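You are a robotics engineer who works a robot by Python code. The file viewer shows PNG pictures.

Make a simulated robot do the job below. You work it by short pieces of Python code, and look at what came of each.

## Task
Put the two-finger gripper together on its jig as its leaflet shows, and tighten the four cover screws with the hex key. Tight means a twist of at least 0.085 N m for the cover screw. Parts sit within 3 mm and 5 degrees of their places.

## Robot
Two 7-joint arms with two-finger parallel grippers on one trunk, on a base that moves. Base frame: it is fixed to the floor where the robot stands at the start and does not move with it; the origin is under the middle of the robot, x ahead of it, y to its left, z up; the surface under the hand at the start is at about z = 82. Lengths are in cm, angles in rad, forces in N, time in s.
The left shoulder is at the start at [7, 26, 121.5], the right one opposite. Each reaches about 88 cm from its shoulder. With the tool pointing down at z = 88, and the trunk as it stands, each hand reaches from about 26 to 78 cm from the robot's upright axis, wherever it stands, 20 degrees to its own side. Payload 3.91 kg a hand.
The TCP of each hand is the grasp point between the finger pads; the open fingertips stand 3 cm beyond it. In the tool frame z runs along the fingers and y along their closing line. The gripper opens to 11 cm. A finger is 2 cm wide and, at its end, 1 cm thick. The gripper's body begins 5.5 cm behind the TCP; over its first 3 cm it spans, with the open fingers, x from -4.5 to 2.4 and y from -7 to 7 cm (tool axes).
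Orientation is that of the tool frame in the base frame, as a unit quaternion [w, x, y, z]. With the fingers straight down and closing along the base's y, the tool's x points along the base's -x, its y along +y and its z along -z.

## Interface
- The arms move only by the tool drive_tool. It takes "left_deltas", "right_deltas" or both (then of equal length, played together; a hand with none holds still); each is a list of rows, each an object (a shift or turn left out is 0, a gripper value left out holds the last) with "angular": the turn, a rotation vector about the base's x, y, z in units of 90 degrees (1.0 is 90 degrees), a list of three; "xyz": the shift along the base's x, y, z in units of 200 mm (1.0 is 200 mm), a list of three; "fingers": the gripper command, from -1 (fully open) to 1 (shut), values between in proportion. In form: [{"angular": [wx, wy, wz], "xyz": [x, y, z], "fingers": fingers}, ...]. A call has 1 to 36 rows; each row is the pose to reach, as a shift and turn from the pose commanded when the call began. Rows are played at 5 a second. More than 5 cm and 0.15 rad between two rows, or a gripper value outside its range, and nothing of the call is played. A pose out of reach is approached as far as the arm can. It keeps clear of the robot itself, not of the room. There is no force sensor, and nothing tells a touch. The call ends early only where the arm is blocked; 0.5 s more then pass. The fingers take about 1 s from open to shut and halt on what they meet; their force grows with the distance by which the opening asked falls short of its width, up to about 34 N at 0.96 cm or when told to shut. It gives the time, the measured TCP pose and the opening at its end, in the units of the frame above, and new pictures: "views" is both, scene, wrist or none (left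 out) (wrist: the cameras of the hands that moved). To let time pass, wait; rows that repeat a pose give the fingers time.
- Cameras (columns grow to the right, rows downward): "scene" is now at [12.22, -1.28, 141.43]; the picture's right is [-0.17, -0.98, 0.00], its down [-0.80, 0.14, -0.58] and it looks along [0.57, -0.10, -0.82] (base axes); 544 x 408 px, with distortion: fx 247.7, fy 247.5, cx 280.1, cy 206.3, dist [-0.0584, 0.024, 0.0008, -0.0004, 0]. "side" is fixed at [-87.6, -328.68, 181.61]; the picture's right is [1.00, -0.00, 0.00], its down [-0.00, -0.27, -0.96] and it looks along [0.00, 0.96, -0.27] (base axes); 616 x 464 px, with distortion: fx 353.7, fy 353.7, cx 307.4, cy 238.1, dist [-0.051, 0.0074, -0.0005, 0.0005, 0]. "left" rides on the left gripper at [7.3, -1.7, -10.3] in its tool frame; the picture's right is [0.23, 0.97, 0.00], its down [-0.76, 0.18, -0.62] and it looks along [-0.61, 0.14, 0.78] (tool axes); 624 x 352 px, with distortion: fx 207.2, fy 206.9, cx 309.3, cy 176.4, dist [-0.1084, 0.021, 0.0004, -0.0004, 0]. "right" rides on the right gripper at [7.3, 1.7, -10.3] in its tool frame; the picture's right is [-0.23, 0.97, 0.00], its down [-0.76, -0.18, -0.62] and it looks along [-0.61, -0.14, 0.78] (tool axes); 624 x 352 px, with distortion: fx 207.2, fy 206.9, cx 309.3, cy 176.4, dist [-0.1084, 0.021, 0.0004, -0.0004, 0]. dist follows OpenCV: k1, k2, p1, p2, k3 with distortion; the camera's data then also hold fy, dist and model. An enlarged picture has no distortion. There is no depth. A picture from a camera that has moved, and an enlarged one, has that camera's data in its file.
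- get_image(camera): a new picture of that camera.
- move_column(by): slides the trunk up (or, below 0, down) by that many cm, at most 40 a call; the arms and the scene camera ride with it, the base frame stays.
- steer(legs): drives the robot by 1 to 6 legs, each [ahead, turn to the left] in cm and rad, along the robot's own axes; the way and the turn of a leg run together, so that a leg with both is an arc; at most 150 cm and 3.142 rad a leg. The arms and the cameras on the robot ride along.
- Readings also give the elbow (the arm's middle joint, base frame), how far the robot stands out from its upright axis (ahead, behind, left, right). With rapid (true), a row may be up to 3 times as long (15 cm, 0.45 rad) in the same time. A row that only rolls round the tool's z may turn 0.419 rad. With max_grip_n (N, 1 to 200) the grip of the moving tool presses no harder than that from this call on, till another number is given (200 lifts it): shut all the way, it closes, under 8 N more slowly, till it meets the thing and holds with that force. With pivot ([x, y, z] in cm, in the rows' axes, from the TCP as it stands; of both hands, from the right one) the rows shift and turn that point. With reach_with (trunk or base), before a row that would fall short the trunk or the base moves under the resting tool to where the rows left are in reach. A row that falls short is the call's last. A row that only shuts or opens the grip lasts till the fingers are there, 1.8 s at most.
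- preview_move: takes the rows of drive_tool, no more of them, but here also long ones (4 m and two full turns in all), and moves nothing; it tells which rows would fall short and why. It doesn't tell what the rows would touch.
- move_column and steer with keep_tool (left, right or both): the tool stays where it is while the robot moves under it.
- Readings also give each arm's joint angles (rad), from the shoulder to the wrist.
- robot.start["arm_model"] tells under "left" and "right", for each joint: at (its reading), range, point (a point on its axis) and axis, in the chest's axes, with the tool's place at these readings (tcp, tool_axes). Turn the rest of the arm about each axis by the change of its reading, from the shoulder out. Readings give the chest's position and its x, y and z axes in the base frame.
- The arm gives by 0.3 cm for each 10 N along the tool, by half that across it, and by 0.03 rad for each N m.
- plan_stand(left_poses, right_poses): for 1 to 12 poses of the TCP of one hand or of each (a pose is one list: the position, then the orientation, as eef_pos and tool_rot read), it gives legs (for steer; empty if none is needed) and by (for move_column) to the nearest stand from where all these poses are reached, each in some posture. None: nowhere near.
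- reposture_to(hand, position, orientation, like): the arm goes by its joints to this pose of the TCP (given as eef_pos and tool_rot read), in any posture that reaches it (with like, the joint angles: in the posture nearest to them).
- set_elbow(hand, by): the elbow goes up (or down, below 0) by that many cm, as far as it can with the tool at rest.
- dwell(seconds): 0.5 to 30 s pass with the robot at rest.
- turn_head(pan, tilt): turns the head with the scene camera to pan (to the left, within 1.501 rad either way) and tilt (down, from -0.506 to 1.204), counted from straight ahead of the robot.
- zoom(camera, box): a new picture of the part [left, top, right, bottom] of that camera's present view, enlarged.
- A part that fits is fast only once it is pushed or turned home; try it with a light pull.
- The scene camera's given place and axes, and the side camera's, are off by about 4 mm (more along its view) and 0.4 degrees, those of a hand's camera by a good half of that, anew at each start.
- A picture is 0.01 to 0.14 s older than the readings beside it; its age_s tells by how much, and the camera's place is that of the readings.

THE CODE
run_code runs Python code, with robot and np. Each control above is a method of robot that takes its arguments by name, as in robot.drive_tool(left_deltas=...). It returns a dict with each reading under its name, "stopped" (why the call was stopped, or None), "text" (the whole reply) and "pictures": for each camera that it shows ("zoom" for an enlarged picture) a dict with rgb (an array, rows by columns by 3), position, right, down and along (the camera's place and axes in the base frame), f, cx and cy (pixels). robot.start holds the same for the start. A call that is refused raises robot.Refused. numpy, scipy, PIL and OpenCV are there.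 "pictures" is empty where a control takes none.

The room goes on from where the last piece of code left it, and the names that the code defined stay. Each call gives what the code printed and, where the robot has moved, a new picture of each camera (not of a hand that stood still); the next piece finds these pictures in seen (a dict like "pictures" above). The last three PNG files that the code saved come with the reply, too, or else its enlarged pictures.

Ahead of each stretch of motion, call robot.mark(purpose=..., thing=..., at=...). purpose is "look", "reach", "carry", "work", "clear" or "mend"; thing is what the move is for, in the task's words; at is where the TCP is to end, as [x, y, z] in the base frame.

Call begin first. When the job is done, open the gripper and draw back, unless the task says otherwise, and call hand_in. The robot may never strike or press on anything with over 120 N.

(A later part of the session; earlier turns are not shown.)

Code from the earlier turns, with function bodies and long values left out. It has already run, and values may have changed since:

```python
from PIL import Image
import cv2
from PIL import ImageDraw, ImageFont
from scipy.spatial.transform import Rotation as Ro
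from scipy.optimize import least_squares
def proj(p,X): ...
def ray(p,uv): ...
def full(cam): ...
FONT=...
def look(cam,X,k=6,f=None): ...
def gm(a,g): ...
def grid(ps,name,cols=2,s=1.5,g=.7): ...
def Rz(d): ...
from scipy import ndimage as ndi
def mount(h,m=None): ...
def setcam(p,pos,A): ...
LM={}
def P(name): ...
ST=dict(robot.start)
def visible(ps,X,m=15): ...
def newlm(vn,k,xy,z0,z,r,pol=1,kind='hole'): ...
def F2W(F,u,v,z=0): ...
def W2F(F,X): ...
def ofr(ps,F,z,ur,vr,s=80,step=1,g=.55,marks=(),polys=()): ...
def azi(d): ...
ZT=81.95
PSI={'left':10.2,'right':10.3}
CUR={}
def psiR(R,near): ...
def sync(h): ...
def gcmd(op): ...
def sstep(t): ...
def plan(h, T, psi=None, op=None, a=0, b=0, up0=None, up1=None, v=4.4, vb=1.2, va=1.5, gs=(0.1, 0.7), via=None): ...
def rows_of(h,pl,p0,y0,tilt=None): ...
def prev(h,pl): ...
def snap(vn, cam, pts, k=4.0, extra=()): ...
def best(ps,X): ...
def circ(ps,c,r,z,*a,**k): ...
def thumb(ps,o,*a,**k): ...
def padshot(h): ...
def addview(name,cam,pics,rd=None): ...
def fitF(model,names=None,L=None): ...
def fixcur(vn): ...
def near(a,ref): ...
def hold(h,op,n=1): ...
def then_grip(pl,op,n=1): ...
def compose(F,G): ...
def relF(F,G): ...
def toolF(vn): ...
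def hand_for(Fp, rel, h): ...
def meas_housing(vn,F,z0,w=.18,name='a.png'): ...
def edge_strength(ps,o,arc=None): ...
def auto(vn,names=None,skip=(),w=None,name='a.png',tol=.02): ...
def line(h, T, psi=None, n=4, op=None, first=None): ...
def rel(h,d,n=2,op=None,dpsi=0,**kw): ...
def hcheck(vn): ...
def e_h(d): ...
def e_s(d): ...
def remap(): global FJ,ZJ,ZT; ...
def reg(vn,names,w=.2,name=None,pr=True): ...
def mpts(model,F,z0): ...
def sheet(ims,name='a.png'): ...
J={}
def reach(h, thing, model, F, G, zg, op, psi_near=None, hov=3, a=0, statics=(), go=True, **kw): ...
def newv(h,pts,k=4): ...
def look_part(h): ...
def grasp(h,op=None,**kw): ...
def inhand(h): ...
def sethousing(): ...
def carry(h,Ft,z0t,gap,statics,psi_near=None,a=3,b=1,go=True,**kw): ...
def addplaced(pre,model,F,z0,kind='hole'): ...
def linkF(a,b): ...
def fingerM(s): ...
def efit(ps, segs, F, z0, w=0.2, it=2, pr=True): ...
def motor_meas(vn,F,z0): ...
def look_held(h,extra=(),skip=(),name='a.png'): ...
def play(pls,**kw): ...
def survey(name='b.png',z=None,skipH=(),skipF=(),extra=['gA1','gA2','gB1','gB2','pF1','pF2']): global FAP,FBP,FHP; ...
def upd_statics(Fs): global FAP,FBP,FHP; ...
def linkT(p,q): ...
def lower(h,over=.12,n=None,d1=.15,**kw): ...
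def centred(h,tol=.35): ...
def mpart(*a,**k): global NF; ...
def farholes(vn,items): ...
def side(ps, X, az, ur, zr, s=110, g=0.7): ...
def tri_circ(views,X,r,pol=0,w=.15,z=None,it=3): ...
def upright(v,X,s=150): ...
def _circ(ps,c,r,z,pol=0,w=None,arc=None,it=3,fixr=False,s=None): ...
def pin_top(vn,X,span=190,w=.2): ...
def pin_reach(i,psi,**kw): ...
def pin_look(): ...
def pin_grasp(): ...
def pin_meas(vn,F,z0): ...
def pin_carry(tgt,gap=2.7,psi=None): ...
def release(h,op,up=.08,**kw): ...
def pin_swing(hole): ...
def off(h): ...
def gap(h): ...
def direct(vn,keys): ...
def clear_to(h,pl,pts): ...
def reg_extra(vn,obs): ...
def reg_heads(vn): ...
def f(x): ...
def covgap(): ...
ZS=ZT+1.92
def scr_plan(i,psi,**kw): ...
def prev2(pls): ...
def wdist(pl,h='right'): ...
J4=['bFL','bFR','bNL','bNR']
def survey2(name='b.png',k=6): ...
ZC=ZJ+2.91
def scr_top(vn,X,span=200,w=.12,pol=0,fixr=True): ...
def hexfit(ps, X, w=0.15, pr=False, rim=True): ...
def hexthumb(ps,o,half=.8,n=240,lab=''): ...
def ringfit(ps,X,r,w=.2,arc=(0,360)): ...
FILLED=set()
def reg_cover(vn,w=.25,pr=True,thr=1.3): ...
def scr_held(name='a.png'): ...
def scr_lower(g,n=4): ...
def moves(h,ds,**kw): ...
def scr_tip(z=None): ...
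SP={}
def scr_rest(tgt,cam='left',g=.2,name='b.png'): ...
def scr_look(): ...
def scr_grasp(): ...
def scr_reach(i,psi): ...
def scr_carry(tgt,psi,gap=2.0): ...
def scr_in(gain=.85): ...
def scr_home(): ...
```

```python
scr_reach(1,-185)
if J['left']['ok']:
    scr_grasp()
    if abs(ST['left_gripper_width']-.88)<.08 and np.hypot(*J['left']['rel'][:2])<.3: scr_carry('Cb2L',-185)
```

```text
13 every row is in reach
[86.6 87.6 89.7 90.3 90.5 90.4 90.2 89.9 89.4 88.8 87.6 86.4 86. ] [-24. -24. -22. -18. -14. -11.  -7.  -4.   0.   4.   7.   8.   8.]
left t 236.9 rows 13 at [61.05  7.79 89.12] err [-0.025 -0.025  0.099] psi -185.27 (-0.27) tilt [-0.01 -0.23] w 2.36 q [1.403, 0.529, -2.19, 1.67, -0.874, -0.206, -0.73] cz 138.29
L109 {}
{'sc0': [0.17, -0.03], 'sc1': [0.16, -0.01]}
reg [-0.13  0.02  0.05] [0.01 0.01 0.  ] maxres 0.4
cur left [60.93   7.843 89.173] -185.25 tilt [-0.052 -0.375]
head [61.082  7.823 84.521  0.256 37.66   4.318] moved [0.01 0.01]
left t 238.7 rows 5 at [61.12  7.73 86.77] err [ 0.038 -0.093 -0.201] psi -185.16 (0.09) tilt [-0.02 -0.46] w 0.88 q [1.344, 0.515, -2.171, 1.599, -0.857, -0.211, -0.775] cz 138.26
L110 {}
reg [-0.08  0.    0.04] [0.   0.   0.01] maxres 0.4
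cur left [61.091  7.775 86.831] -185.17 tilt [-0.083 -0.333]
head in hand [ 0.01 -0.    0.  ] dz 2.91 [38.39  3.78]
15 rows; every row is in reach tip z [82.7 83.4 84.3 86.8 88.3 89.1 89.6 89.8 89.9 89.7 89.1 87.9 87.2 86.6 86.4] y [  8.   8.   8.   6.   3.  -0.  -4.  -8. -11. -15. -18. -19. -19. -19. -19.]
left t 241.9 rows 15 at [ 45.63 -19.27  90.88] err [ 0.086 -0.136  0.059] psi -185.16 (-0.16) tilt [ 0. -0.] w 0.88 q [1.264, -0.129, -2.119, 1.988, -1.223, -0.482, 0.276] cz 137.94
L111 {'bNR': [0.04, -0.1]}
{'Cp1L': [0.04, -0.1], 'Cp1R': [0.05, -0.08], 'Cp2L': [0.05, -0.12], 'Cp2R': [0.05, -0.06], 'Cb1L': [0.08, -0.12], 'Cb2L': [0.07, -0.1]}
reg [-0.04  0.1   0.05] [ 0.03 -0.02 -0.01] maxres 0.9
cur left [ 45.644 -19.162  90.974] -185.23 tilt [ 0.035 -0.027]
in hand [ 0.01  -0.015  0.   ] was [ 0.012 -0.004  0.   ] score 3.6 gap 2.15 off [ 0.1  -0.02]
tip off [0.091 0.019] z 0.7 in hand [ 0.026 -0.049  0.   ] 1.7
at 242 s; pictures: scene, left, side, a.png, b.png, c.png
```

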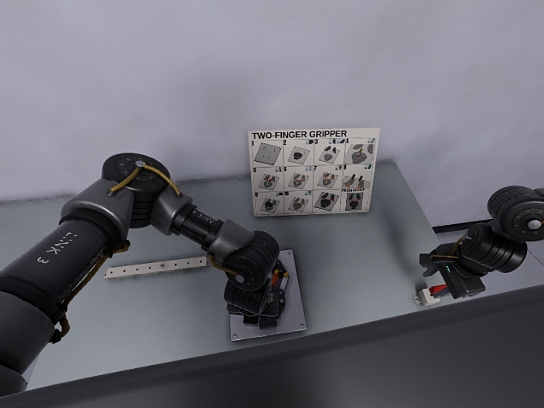

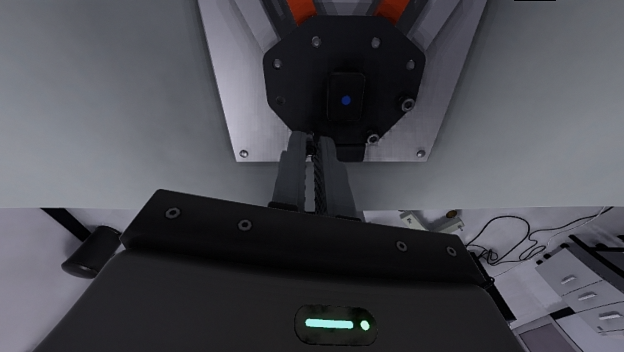

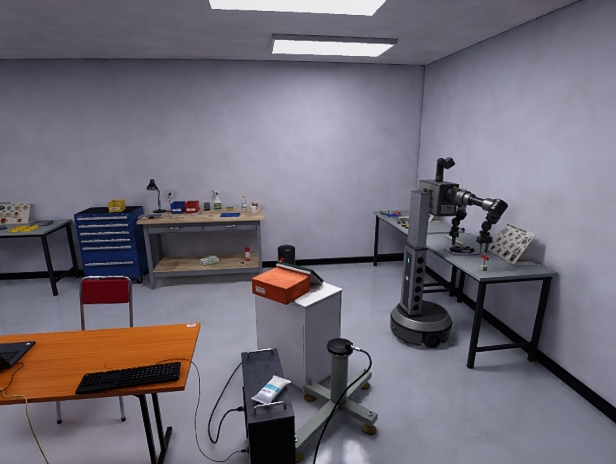

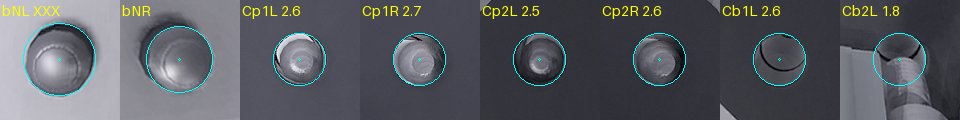

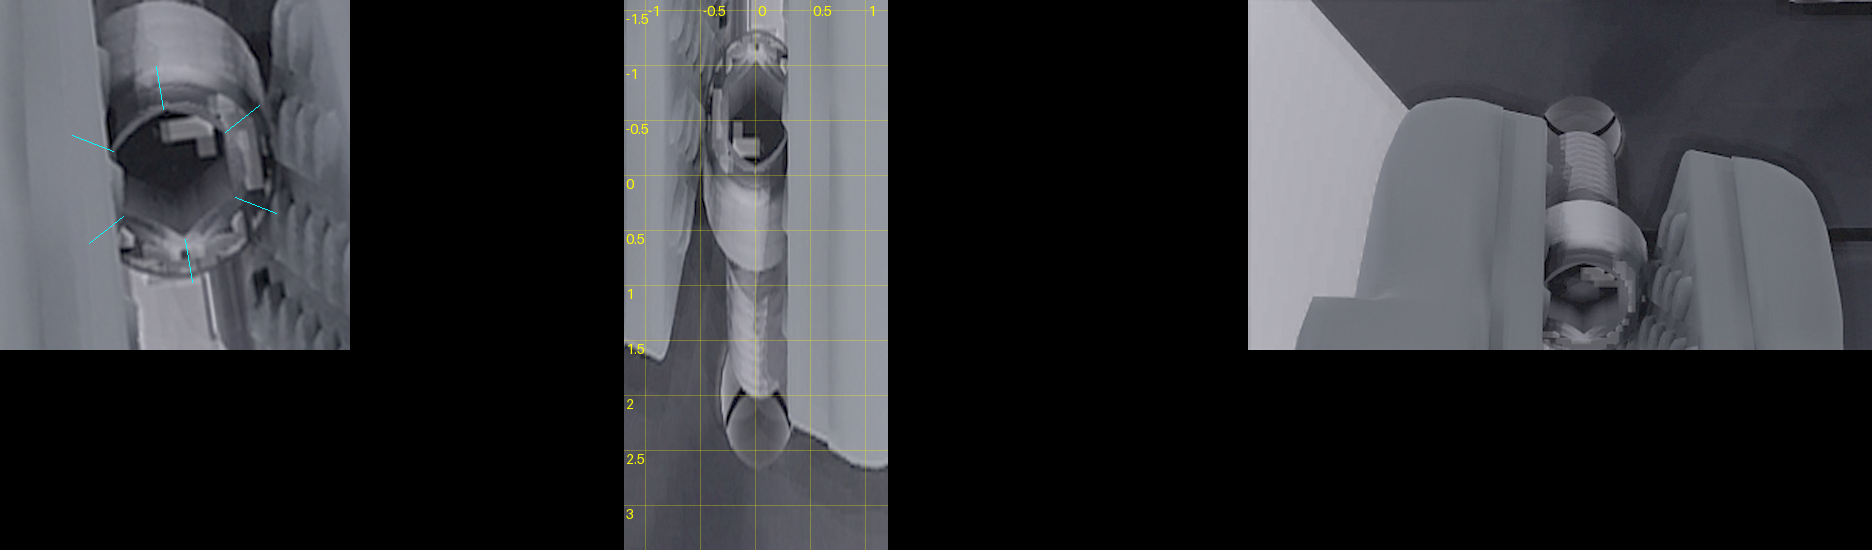

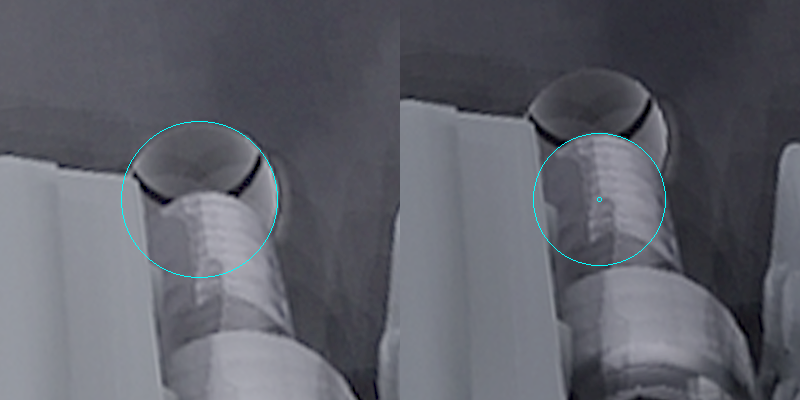

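```python
if scr_in():
    if scr_home(): release('left',2.0,up=.1); scr_rest('Cb2L',g=.3)
```

```text
left t 242.8 rows 3 at [ 45.63 -19.    89.97] err [ 0.063  0.178 -0.071] psi -185.16 (0.07) tilt [-0.01 -0.11] w 0.88 q [1.241, -0.124, -2.131, 1.962, -1.206, -0.496, 0.246] cz 138.05
L112 {'bNR': [-0.06, 0.05]}
{'Cp1L': [-0.02, 0.08], 'Cp1R': [-0.01, 0.09], 'Cp2L': [-0.01, 0.07], 'Cp2R': [-0.01, 0.1], 'Cb1L': [0.0, 0.09], 'Cb2L': [-0.02, 0.08]}
reg [ 0.01 -0.08  0.01] [ 0.01 -0.03  0.  ] maxres 1.2
cur left [ 45.61  -19.125  89.953] -185.27 tilt [-0.004 -0.102]
in hand [ 0.01 -0.01  0.  ] was [ 0.01  -0.015  0.   ] score 3.6 gap 1.13 off [0.07 0.02]
left t 243.6 rows 3 at [ 45.73 -19.16  89.22] err [ 0.168 -0.008  0.199] psi -185.16 (0.11) tilt [-0.01 -0.11] w 0.88 q [1.225, -0.122, -2.14, 1.943, -1.197, -0.508, 0.227] cz 138.07
L113 {'bNR': [0.06, -0.06]}
{'Cp1L': [0.11, -0.01], 'Cp1R': [0.1, 0.02], 'Cp2L': [0.11, -0.0], 'Cp2R': [0.09, 0.02], 'Cb1L': [0.11, 0.02]}
reg [-0.1  -0.01  0.  ] [ 0.04 -0.02  0.03] maxres 1.4
cur left [ 45.583 -19.13   89.275] -185.22 tilt [ 0.026 -0.135]
in hand [ 0.005 -0.016  0.   ] was [ 0.01 -0.01  0.  ] score 3.6 gap 0.45 off [0.05 0.02]
at 244 s; pictures: scene, left, side, a.png, b.png
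```

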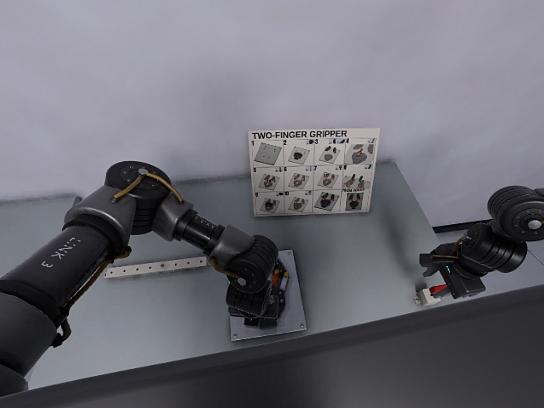

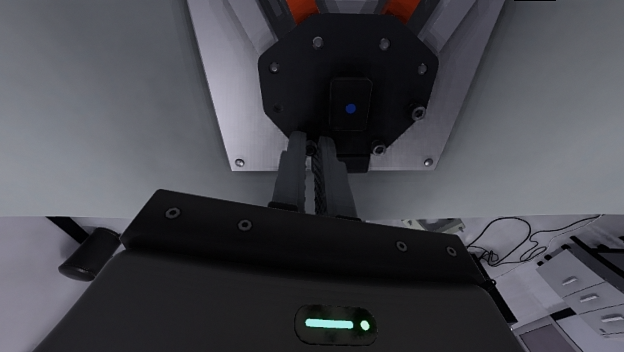

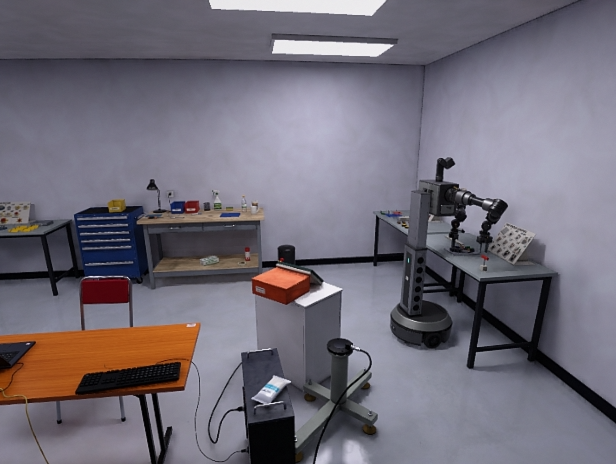

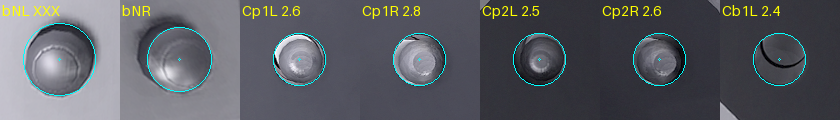

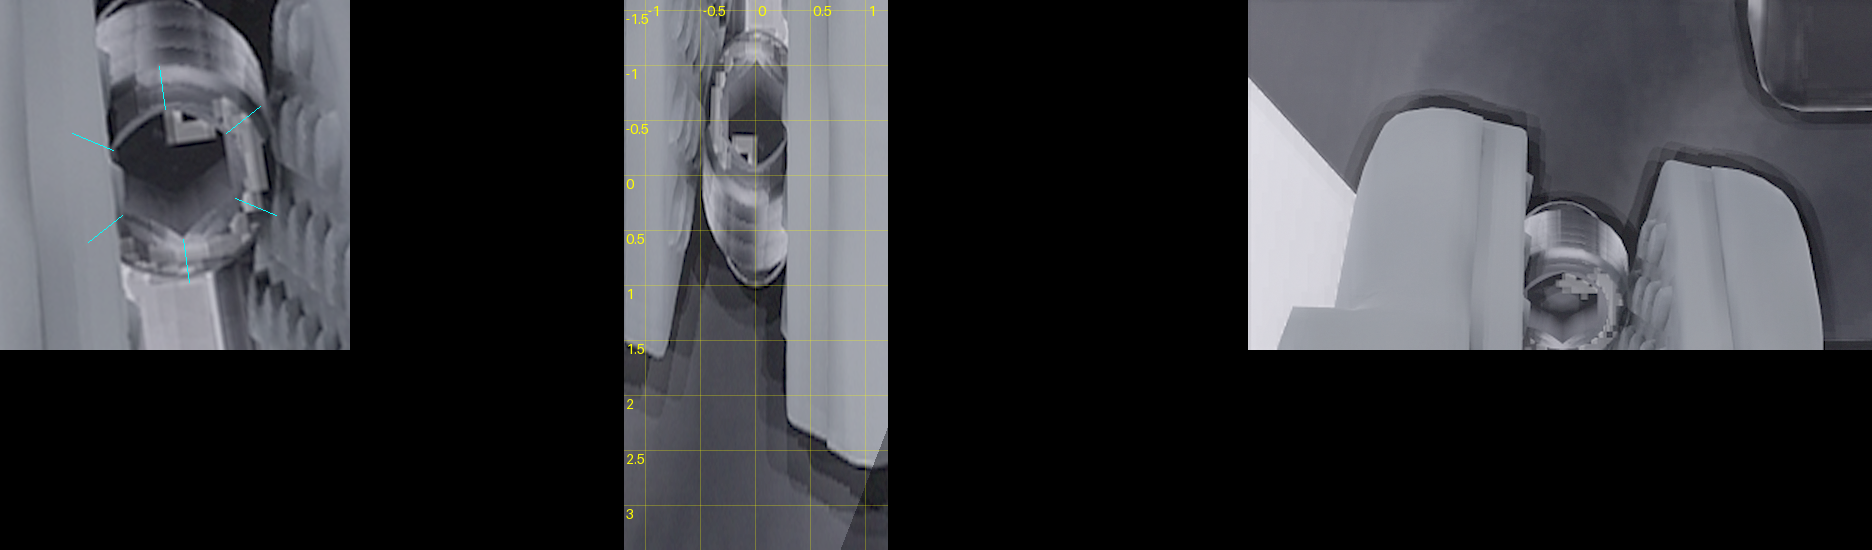

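```python
release('left',2.0,up=.14); scr_rest('Cb2L',g=.3)
if abs(SP['Cb2L']['top']-ZC-.92)<.12:
    scr_reach(0,-185)
    if J['left']['ok']:
        scr_grasp()
        if abs(ST['left_gripper_width']-.88)<.08 and np.hypot(*J['left']['rel'][:2])<.3: scr_carry('Cb1L',-185)
```

```text
left t 244.3 rows 1 at [ 45.42 -19.16  89.14] err [-0.163 -0.03  -0.275] psi -185.04 (0.17) tilt [-0.01 -0.11] w 1.95 q [1.223, -0.122, -2.142, 1.943, -1.196, -0.51, 0.227] cz 138.05
L114 {'bNR': [0.02, -0.05]}
reg [-0.03 -0.01  0.03] [ 0.04 -0.02  0.02] maxres 1.6
cur left [ 45.479 -19.158  89.143] -185.17 tilt [ 0.015 -0.15 ]
head top over the cover 0.94 side [-0.004  0.029] hex 37.5 score 4.6
12 every row is in reach
[86.6 87.6 89.8 90.3 90.4 90.3 90.  89.6 88.9 87.7 86.4 86. ] [-19. -19. -16. -12.  -8.  -5.  -1.   3.   7.  11.  12.  12.]
left t 247.3 rows 12 at [60.62 11.81 88.98] err [ 0.115  0.035 -0.041] psi -185.04 (-0.04) tilt [-0.24 -0.33] w 2.36 q [1.389, 0.614, -2.171, 1.637, -0.873, -0.182, -0.838] cz 138.41
L115 {}
{'sc0': [0.01, -0.02]}
reg [-0.01  0.01  0.  ] [ 0.  0. -0.] maxres 0.1
cur left [60.633 11.845 88.985] -185.09 tilt [-0.409 -0.435]
head [60.506 11.773 84.521  0.256 38.113  4.898] moved [ 0. -0.]
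left t 248.8 rows 5 at [60.39 11.75 86.98] err [-0.116 -0.023  0.009] psi -185.04 (0.04) tilt [ 0.1  -0.35] w 0.84 q [1.347, 0.604, -2.175, 1.597, -0.838, -0.199, -0.862] cz 138.41
L116 {}
cur left [60.454 11.789 87.043] -185.04 tilt [-0.004 -0.32 ]
head in hand [-0.13  0.01  0.  ] dz 3.12 [38.93  4.34]
15 rows; every row is in reach tip z [82.7 83.4 84.3 86.8 88.3 89.1 89.6 89.8 89.9 89.7 89.1 87.9 87.2 86.6 86.4] y [ 12.  12.  12.  10.   7.   3.  -1.  -4.  -8. -12. -16. -17. -17. -17. -17.]
left t 252.1 rows 15 at [ 47.69 -16.7   91.01] err [-0.161 -0.095 -0.023] psi -185.04 (-0.04) tilt [ 0.1  -0.23] w 0.84 q [1.271, -0.031, -2.091, 1.984, -1.21, -0.478, 0.169] cz 138.07
L117 {'bNR': [0.07, 0.01]}
{'Cp1L': [0.07, 0.04], 'Cp1R': [0.07, 0.08], 'Cp2L': [0.08, 0.03], 'Cp2R': [0.06, 0.09], 'Cb1L': [0.08, 0.03]}
reg [-0.05 -0.03  0.06] [ 0.02 -0.02 -0.02] maxres 1.4
cur left [ 47.766 -16.739  91.004] -184.97 tilt [ 0.015 -0.25 ]
in hand [-0.126  0.003  0.   ] was [-0.129  0.011  0.   ] score 3.7 gap 1.97 off [-0.09 -0.13]
tip off [-0.093 -0.098] z 0.52 in hand [-0.117 -0.024  0.   ] 1.8
at 252 s; pictures: scene, left, side, a.png, b.png, c.png
```

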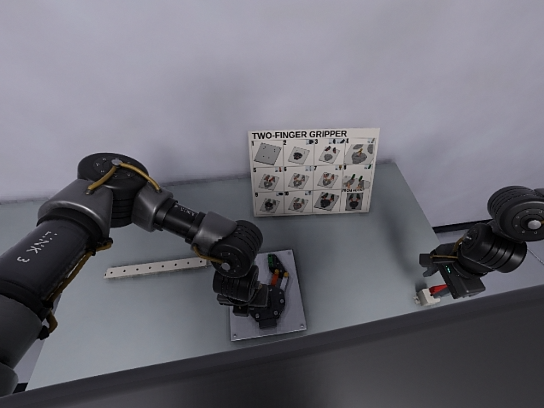

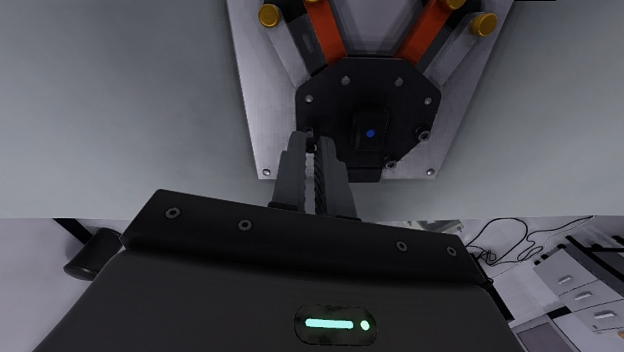

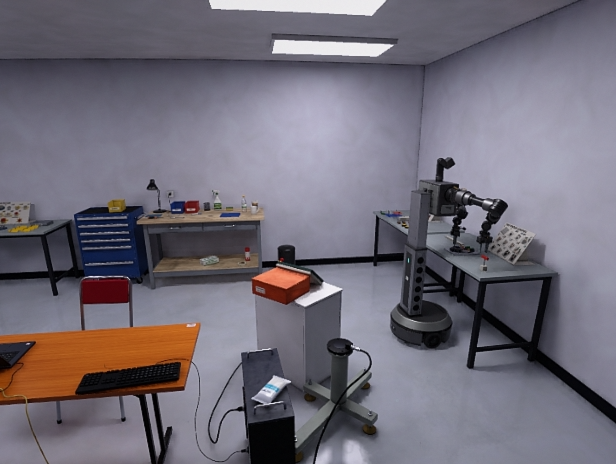

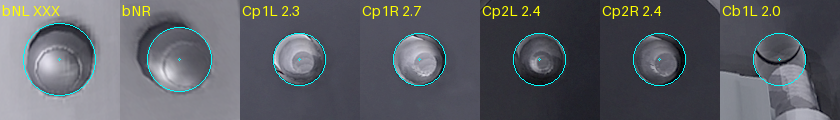

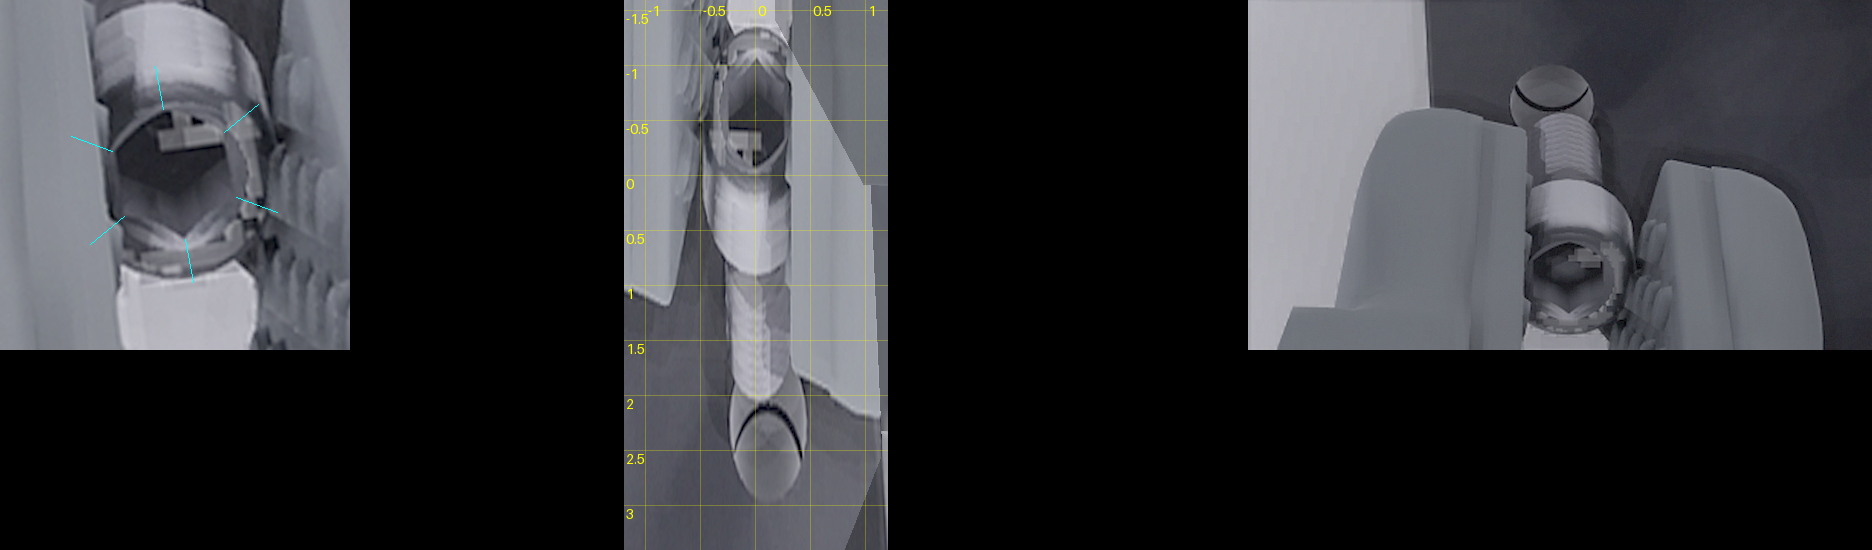

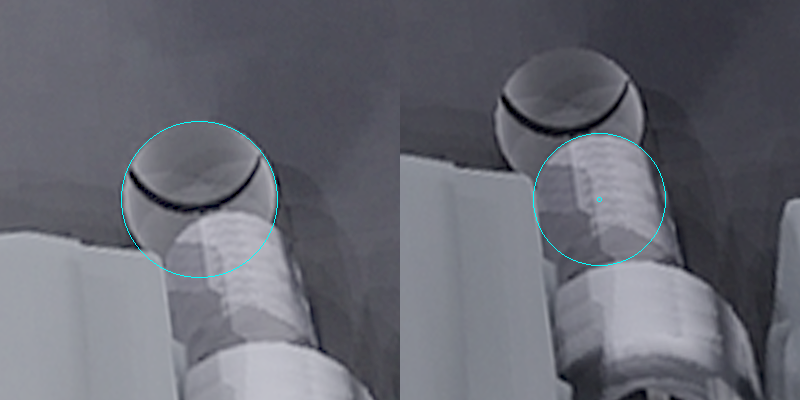

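```python
if scr_in():
    if scr_home(): release('left',2.0,up=.1); scr_rest('Cb1L',g=.3)
```

```text
left t 253.0 rows 3 at [ 47.87 -16.47  90.28] err [0.025 0.186 0.027] psi -185.04 (-0.08) tilt [ 0.1  -0.23] w 0.84 q [1.258, -0.024, -2.096, 1.963, -1.197, -0.485, 0.141] cz 138.07
L118 {'bNR': [-0.03, 0.01]}
{'Cp1L': [-0.01, 0.09], 'Cp1R': [-0.02, 0.11], 'Cp2L': [-0.0, 0.08], 'Cp2R': [-0.02, 0.12], 'Cb1L': [-0.01, 0.08]}
reg [ 0.02 -0.08  0.03] [ 0.03 -0.03 -0.01] maxres 2.0
cur left [ 47.936 -16.61   90.328] -184.98 tilt [-0.001 -0.368]
in hand [-0.121  0.008  0.   ] was [-0.126  0.003  0.   ] score 3.4 gap 1.29 off [ 0.08 -0.  ]
left t 254.0 rows 3 at [ 47.89 -16.68  89.48] err [ 0.008 -0.053  0.247] psi -185.04 (-0.06) tilt [ 0.1  -0.23] w 0.84 q [1.237, -0.023, -2.107, 1.937, -1.183, -0.497, 0.113] cz 138.08
L119 {'bNR': [0.06, -0.08]}
{'Cp1L': [0.1, -0.02], 'Cp1R': [0.08, 0.02], 'Cp2L': [0.09, -0.02], 'Cp2R': [0.08, 0.02]}
reg [-0.08  0.02  0.02] [ 0.03 -0.03 -0.02] maxres 1.6
cur left [ 47.849 -16.637  89.424] -185.04 tilt [ 0.02  -0.298]
in hand [-0.124  0.     0.   ] was [-0.121  0.008  0.   ] score 3.7 gap 0.39 off [-0.01 -0.02]
left t 254.8 rows 1 at [ 47.98 -16.68  89.22] err [ 0.131 -0.043 -0.304] psi -184.47 (0.57) tilt [ 0.1  -0.46] w 1.94 q [1.236, -0.023, -2.107, 1.936, -1.182, -0.501, 0.12] cz 138.06
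L120 {'bNR': [0.05, -0.11]}
reg [-0.11  0.    0.02] [ 0.05 -0.03 -0.01] maxres 1.8
cur left [ 47.862 -16.638  89.309] -184.59 tilt [ 0.035 -0.428]
head top over the cover 0.96 side [-0.002  0.013] hex 37.7 score 4.9
at 255 s; pictures: scene, left, side, a.png, b.png
```

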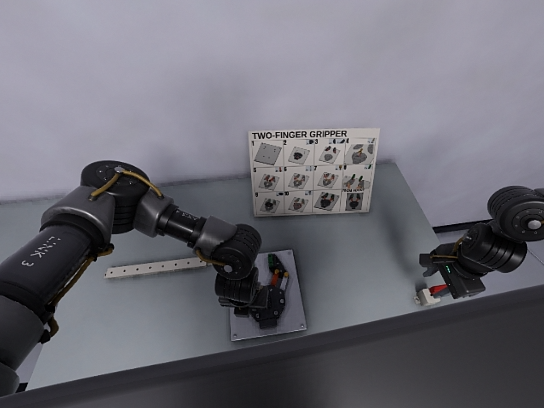

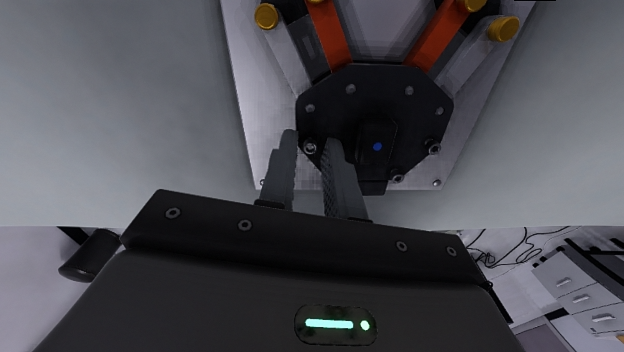

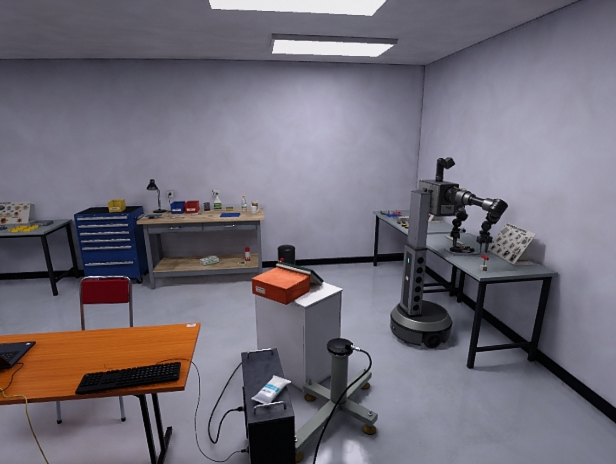

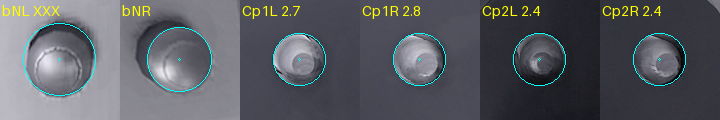

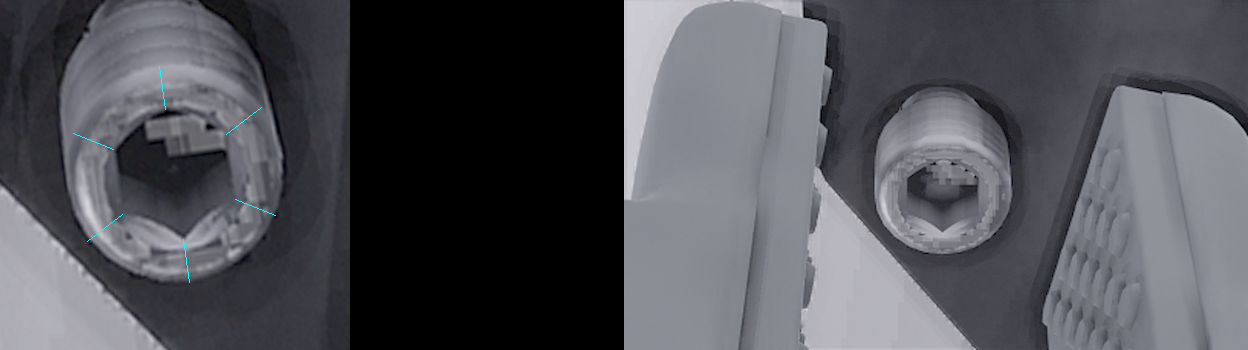

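```python
K0=np.array([50.9,-68.6,0])
vK=newv('right',[K0+[0,0,86],K0+[0,3.8,93],K0+[0,-3.8,93.6],LM['keyB'],K0+[0,0,93]],k=6); reg(vK,['keyB']); fixcur(vK)
vKs=newv('scene',[K0+[0,0,86],K0+[0,3.8,93],K0+[0,-3.8,93.6],LM['keyB']]+[LM[k] for k in J4],k=6); reg(vKs,J4+['keyB'])
grid([look('right',K0+[0,1,88],k=4),look('right',K0+[0,0,86],k=12),look('scene',K0+[0,0,90],k=8)],'a.png',cols=2,s=1.5)
```

```text
R121 {}
cur right [ 50.89  -64.139  98.256] 278.1 tilt [-0.408 -0.057]
S122 {'bFR': [-0.02, 0.01], 'bNL': [-0.01, -0.03], 'bNR': [-0.01, -0.03], 'keyB': [0.04, -0.1]}
reg [ 0.   -0.01 -0.02] [ 0.04 -0.   -0.03] maxres 0.9
at 255 s; pictures: a.png
```

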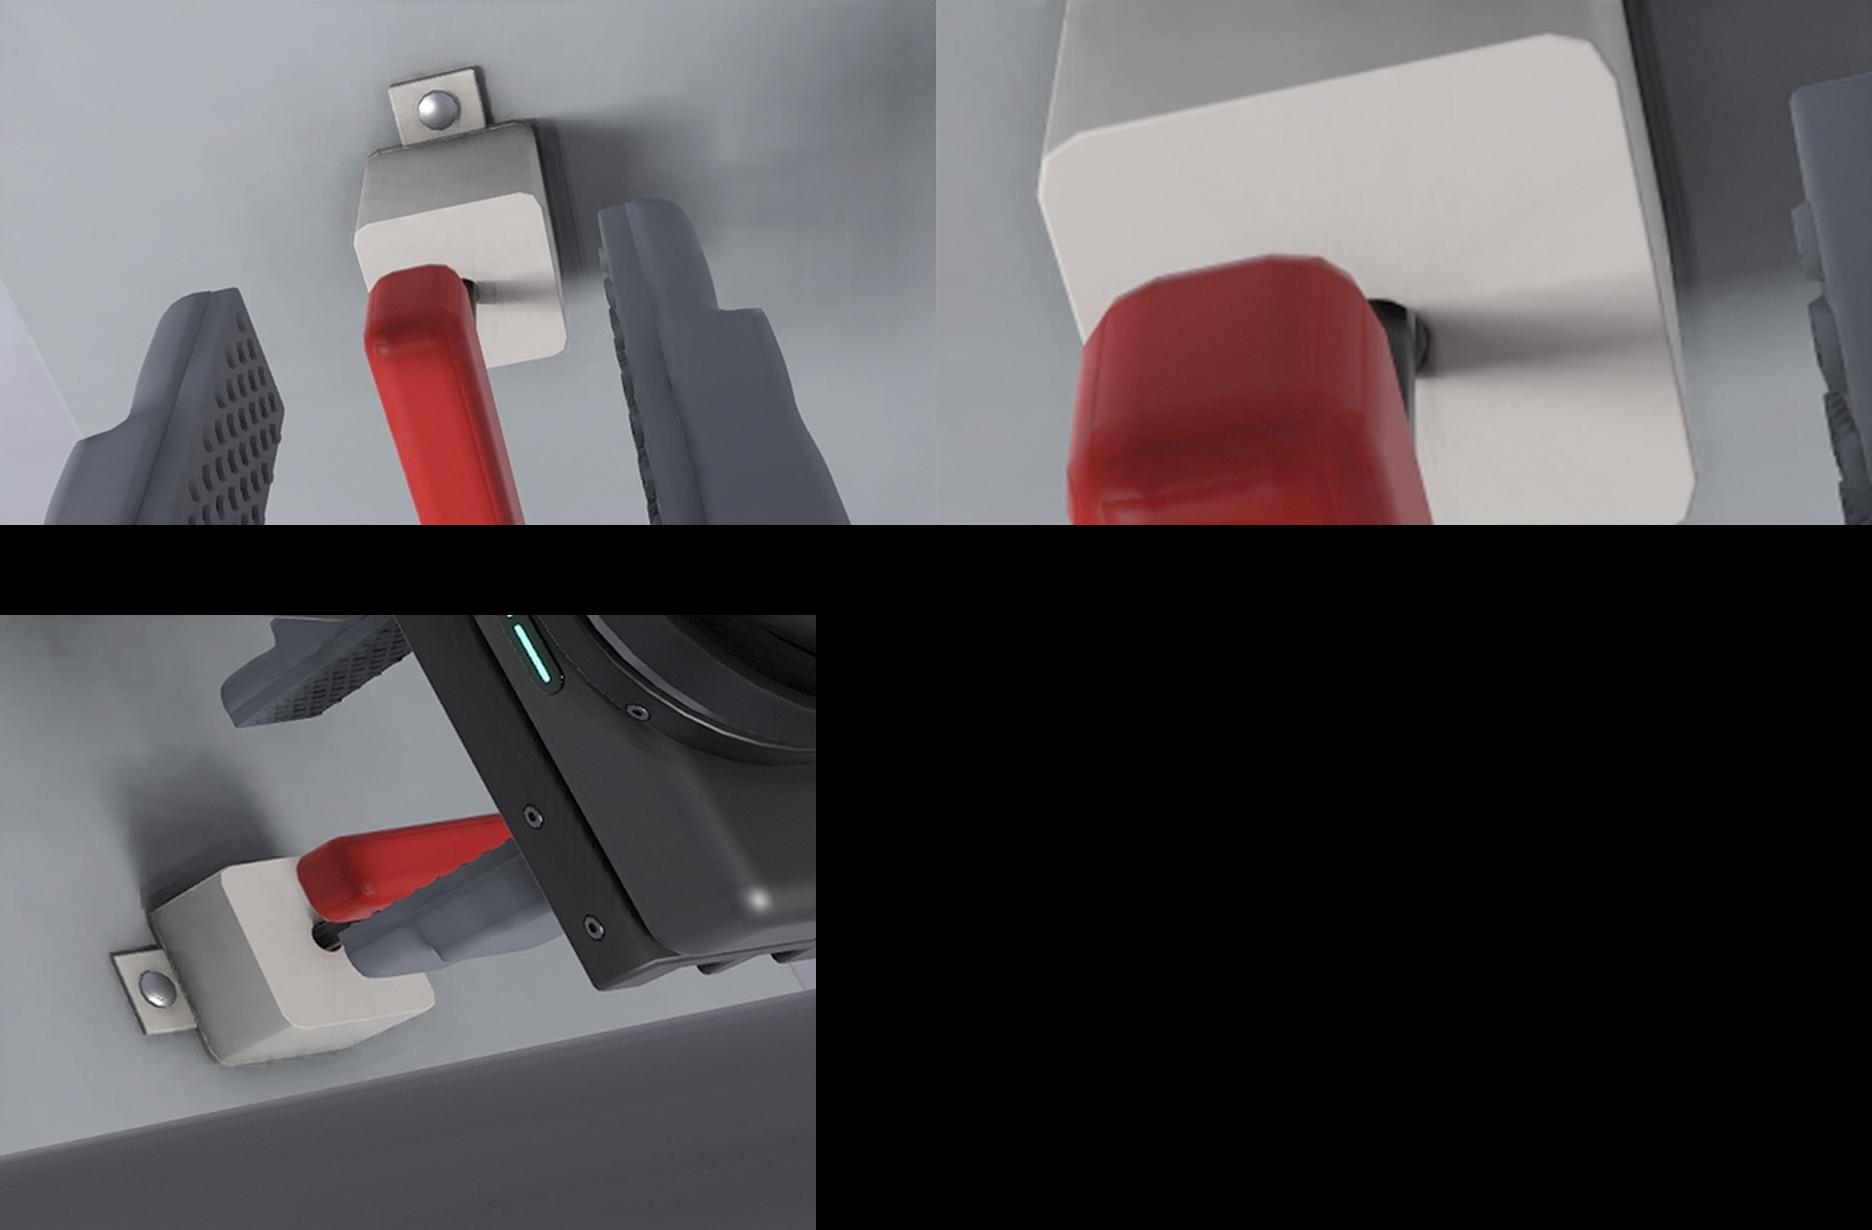

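```python
FK=(50.9,-68.9,8.2)
ims=[ofr(P(v),FK,z,(-3,3),(-3,4),s=80,step=.5,g=1.) for z in(85.6,) for v in(vK,vKs)]
grid(ims,'a.png',cols=2,s=1.5)
```

```text
at 255 s; pictures: a.png
```

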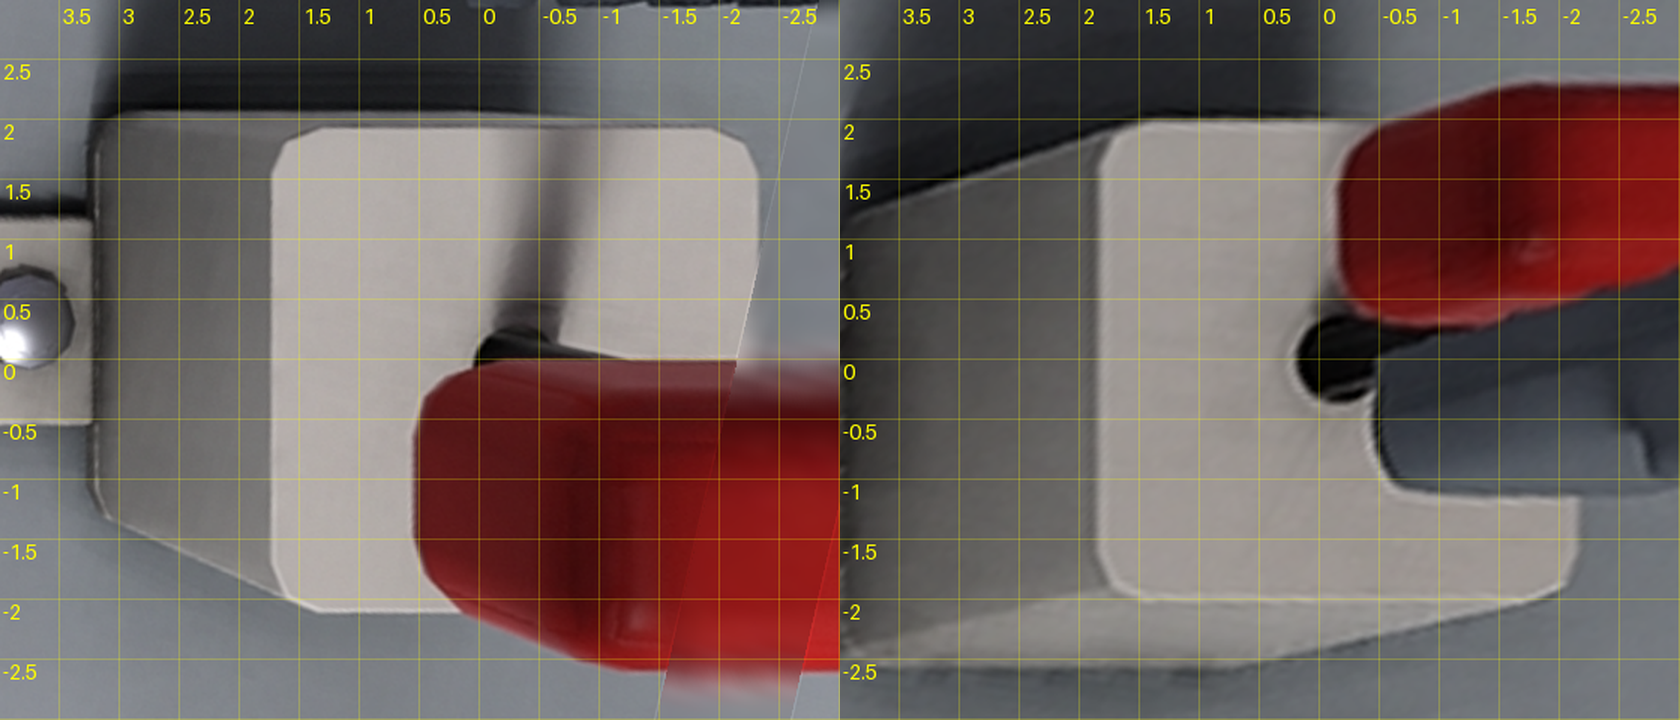

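```python
ZH=ZT+4.0
vK=newv('right',[K0+[a,b,z] for a in(-1,1) for b,z in[(4,91),(4,93.6),(2,93.6),(0,93.6),(-2,93.6),(-4,93.6),(2,86),(-2,86),(0,86)]]+[LM['keyB']],k=4)
HSEG=[(2,-1.4,2,1.4,0,1),(1.4,2,-1.4,2,0,1),(-2,1.5,-2,.9,0,1),(1.5,-2,.6,-2,0,-1)]
FKr=efit(P(vK),HSEG,(50.88,-69.0,8.2),ZH)
FKs=efit(P(vKs),[(2,.6,2,1.5,0,1),(1.4,2,-1.4,2,0,1),(-2,1.4,-2,-1.2,0,0),(-1.5,-2,-1.2,-2,0,1)],(50.88,-69.0,8.2),ZH)
def redpts(p,step=6):
    im=ndi.gaussian_filter(p['rgb'].astype(np.float32),(.8,.8,0)); red=(im[...,0]-im[...,1:].mean(2))
    m=(red/(im.sum(2)/3+10)>.35)&(red>14); m=ndi.binary_fill_holes(ndi.binary_opening(m,iterations=2))
    cs,_=cv2.findContours(m.astype(np.uint8),cv2.RETR_EXTERNAL,cv2.CHAIN_APPROX_NONE); out=[]; H,W=m.shape
    sm=ndi.gaussian_filter(m.astype(np.float32),3); gy,gx=np.gradient(sm); t=np.linspace(-6,6,49)
    for c in cs:
        if len(c)<80: continue
        for u,v in c[::step,0]:
            if min(u,v,W-1-u,H-1-v)<8: continue
            n=-np.array([gx[v,u],gy[v,u]]); n/=np.linalg.norm(n)+1e-9
            pr=np.stack([ndi.map_coordinates(im[...,k],[v+t*n[1],u+t*n[0]],order=1) for k in range(3)],1); g=np.linalg.norm(np.gradient(pr,axis=0),axis=1); k=g[4:-4].argmax()+4
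            sl=slice(k-4,k+5); s=(t[sl]*g[sl]**2).sum()/(g[sl]**2).sum(); out.append([u+s*n[0],v+s*n[1],pr[-1].mean()])
    return np.array(out).reshape(-1,3)
def redrays(vn,minb=0):
    O=[];D=[]
    for p in P(vn)[:-1]:
        q=redpts(p); q=q[q[:,2]>minb]
        if len(q): D.append(ray(p,q[:,:2])); O.append(np.repeat([p['position']],len(q),0))
    return np.concatenate(O),np.concatenate(D)
def raybox(O,D,c,R,hs,rho):
    o=(O-c)@R; d=D@R; t=-(o*d).sum(1); b=np.array(hs)-rho
    lo,hi=t-6,t+6
    def sd(t):
        q=np.abs(o+t[:,None]*d)-b; return np.linalg.norm(np.maximum(q,0),axis=1)+np.minimum(q.max(1),0)-rho
    for _ in range(34):
        m1=lo+(hi-lo)*.382; m2=lo+(hi-lo)*.618; k=sd(m1)<sd(m2); hi=np.where(k,m2,hi); lo=np.where(k,lo,m1)
    return sd((lo+hi)/2)
def keyR(yaw,tx,ty): return Rz(yaw)@Ro.from_rotvec(np.radians([tx,ty,0])).as_matrix()
Or,Dr=redrays(vK); Os,Ds=redrays(vKs,100); print(len(Or),len(Os))
sh=np.r_[np.array(FKr[:2])-np.array(FKs[:2]),0]; Os=Os+sh
def f(x): 
    R=keyR(*x[3:6]); return np.r_[raybox(Or,Dr,x[:3],R,x[6:9],x[9]),.7*raybox(Os,Ds,x[:3],R,x[6:9],x[9]),x[4:6]*.05,(x[:2]-np.array(FKr[:2]))*.3]
s=least_squares(f,[50.88,-69,92.6,8.2,0,0,.8,3.8,1.0,.35],loss='cauchy',f_scale=.02); print(s.x.round(3),np.median(np.abs(s.fun)))
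print(np.sqrt(np.diag(np.linalg.inv(s.jac.T@s.jac)))*.02)
```

```text
edges [ 50.87 -68.96   8.22] [(0.025, 0.041), (0.009, 0.003), (0.008, 0.003), (-0.01, 0.002)]
edges [ 50.8  -68.81   7.59] [(0.004, 0.003), (0.006, 0.004), (0.006, 0.027), (0.005, 0.002)]
173 21
[ 50.879 -68.972  92.581   8.062   0.007  -0.074   0.794   3.812   1.093   0.532] 0.0020951113504835694
[0.003 0.026 0.032 0.081 0.344 0.353 0.006 0.025 0.02  0.027]
at 255 s; pictures: 1215_zoom.png, 1216_zoom.png, 1217_zoom.png
```

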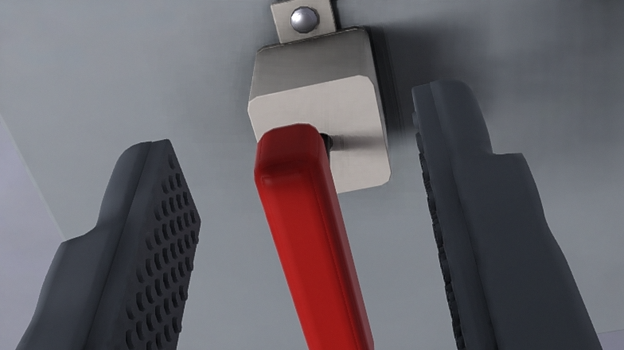

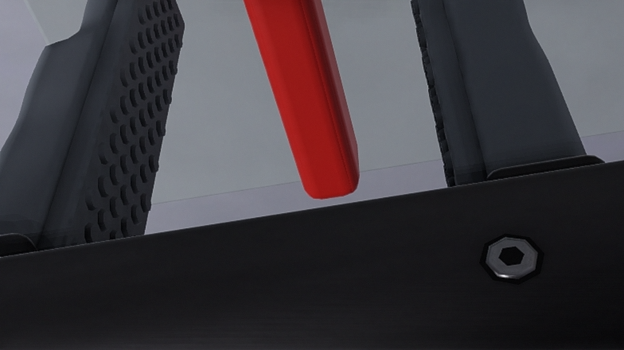

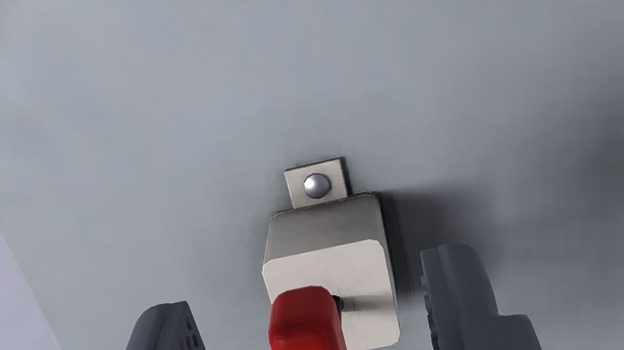

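```python
KC=s.x[:3].copy(); KYAW=8.1; KHS=(.8,3.8,1.1); KRHO=.52
cpos,cA=mount('right'); print(cpos)
for L in (9,10):
  for zc in (0,-1,-1.5,-2,-2.5):
    pts=np.array([[0,y,zc+L+dz] for dz in(0,1.) for y in(-.5,-.25,0,.25)]); D=pts-cpos; D/=np.linalg.norm(D,axis=1)[:,None]
    print(L,zc,raybox(np.repeat([cpos],len(D),0),D,np.array([0,0,zc]),np.eye(3),(3.8,.8,1.1),.52).round(2))
# left camera from candidate parking places
f0=full('left'); cp,cAl=mount('left'); I=Image.fromarray(gm(f0['rgb'],.7)).resize((1248,704)); Dw=ImageDraw.Draw(I)
def Rpsi(psi): return Rz(psi)@np.diag([-1.,1,-1])
for n,(T,psi) in enumerate([((47,5,89),-185),((44,5,89),-185),((44,4,89),-200),((47,5,89),-160),((50,4,91),-185),((40,4,89),-185)]):
    R=Rpsi(psi); fc=setcam(f0,np.array(T)+R@cp,cAl@R.T)
    for k in ['Cb1L','Cb1R','Cb2L','Cb2R']:
        a=proj(fc,LM[k]+[0,0,.9])*2; b=proj(fc,LM[k]+[0,0,4])*2; Dw.line([*a,*b],fill=(255,0,0)); Dw.text(tuple(a),str(n),fill=(255,255,0),font=FONT)
I.save('a.png')
```

```text
[  7.541   2.028 -10.457]
9 0 [-0.21 -0.07  0.07  0.22 -0.1   0.02  0.15  0.28]
9 -1 [-0.13  0.    0.13  0.27  0.03  0.13  0.25  0.37]
9 -1.5 [-0.06  0.05  0.18  0.31  0.11  0.2   0.31  0.42]
9 -2 [0.01 0.12 0.23 0.35 0.19 0.28 0.38 0.48]
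9 -2.5 [0.1  0.19 0.3  0.41 0.28 0.37 0.46 0.55]
10 0 [-0.1   0.02  0.15  0.28  0.04  0.15  0.26  0.38]
10 -1 [0.03 0.13 0.25 0.37 0.19 0.28 0.38 0.49]
10 -1.5 [0.11 0.2  0.31 0.42 0.28 0.36 0.45 0.55]
10 -2 [0.19 0.28 0.38 0.48 0.37 0.44 0.53 0.62]
10 -2.5 [0.28 0.37 0.46 0.55 0.46 0.53 0.61 0.7 ]
at 255 s; pictures: a.png
```

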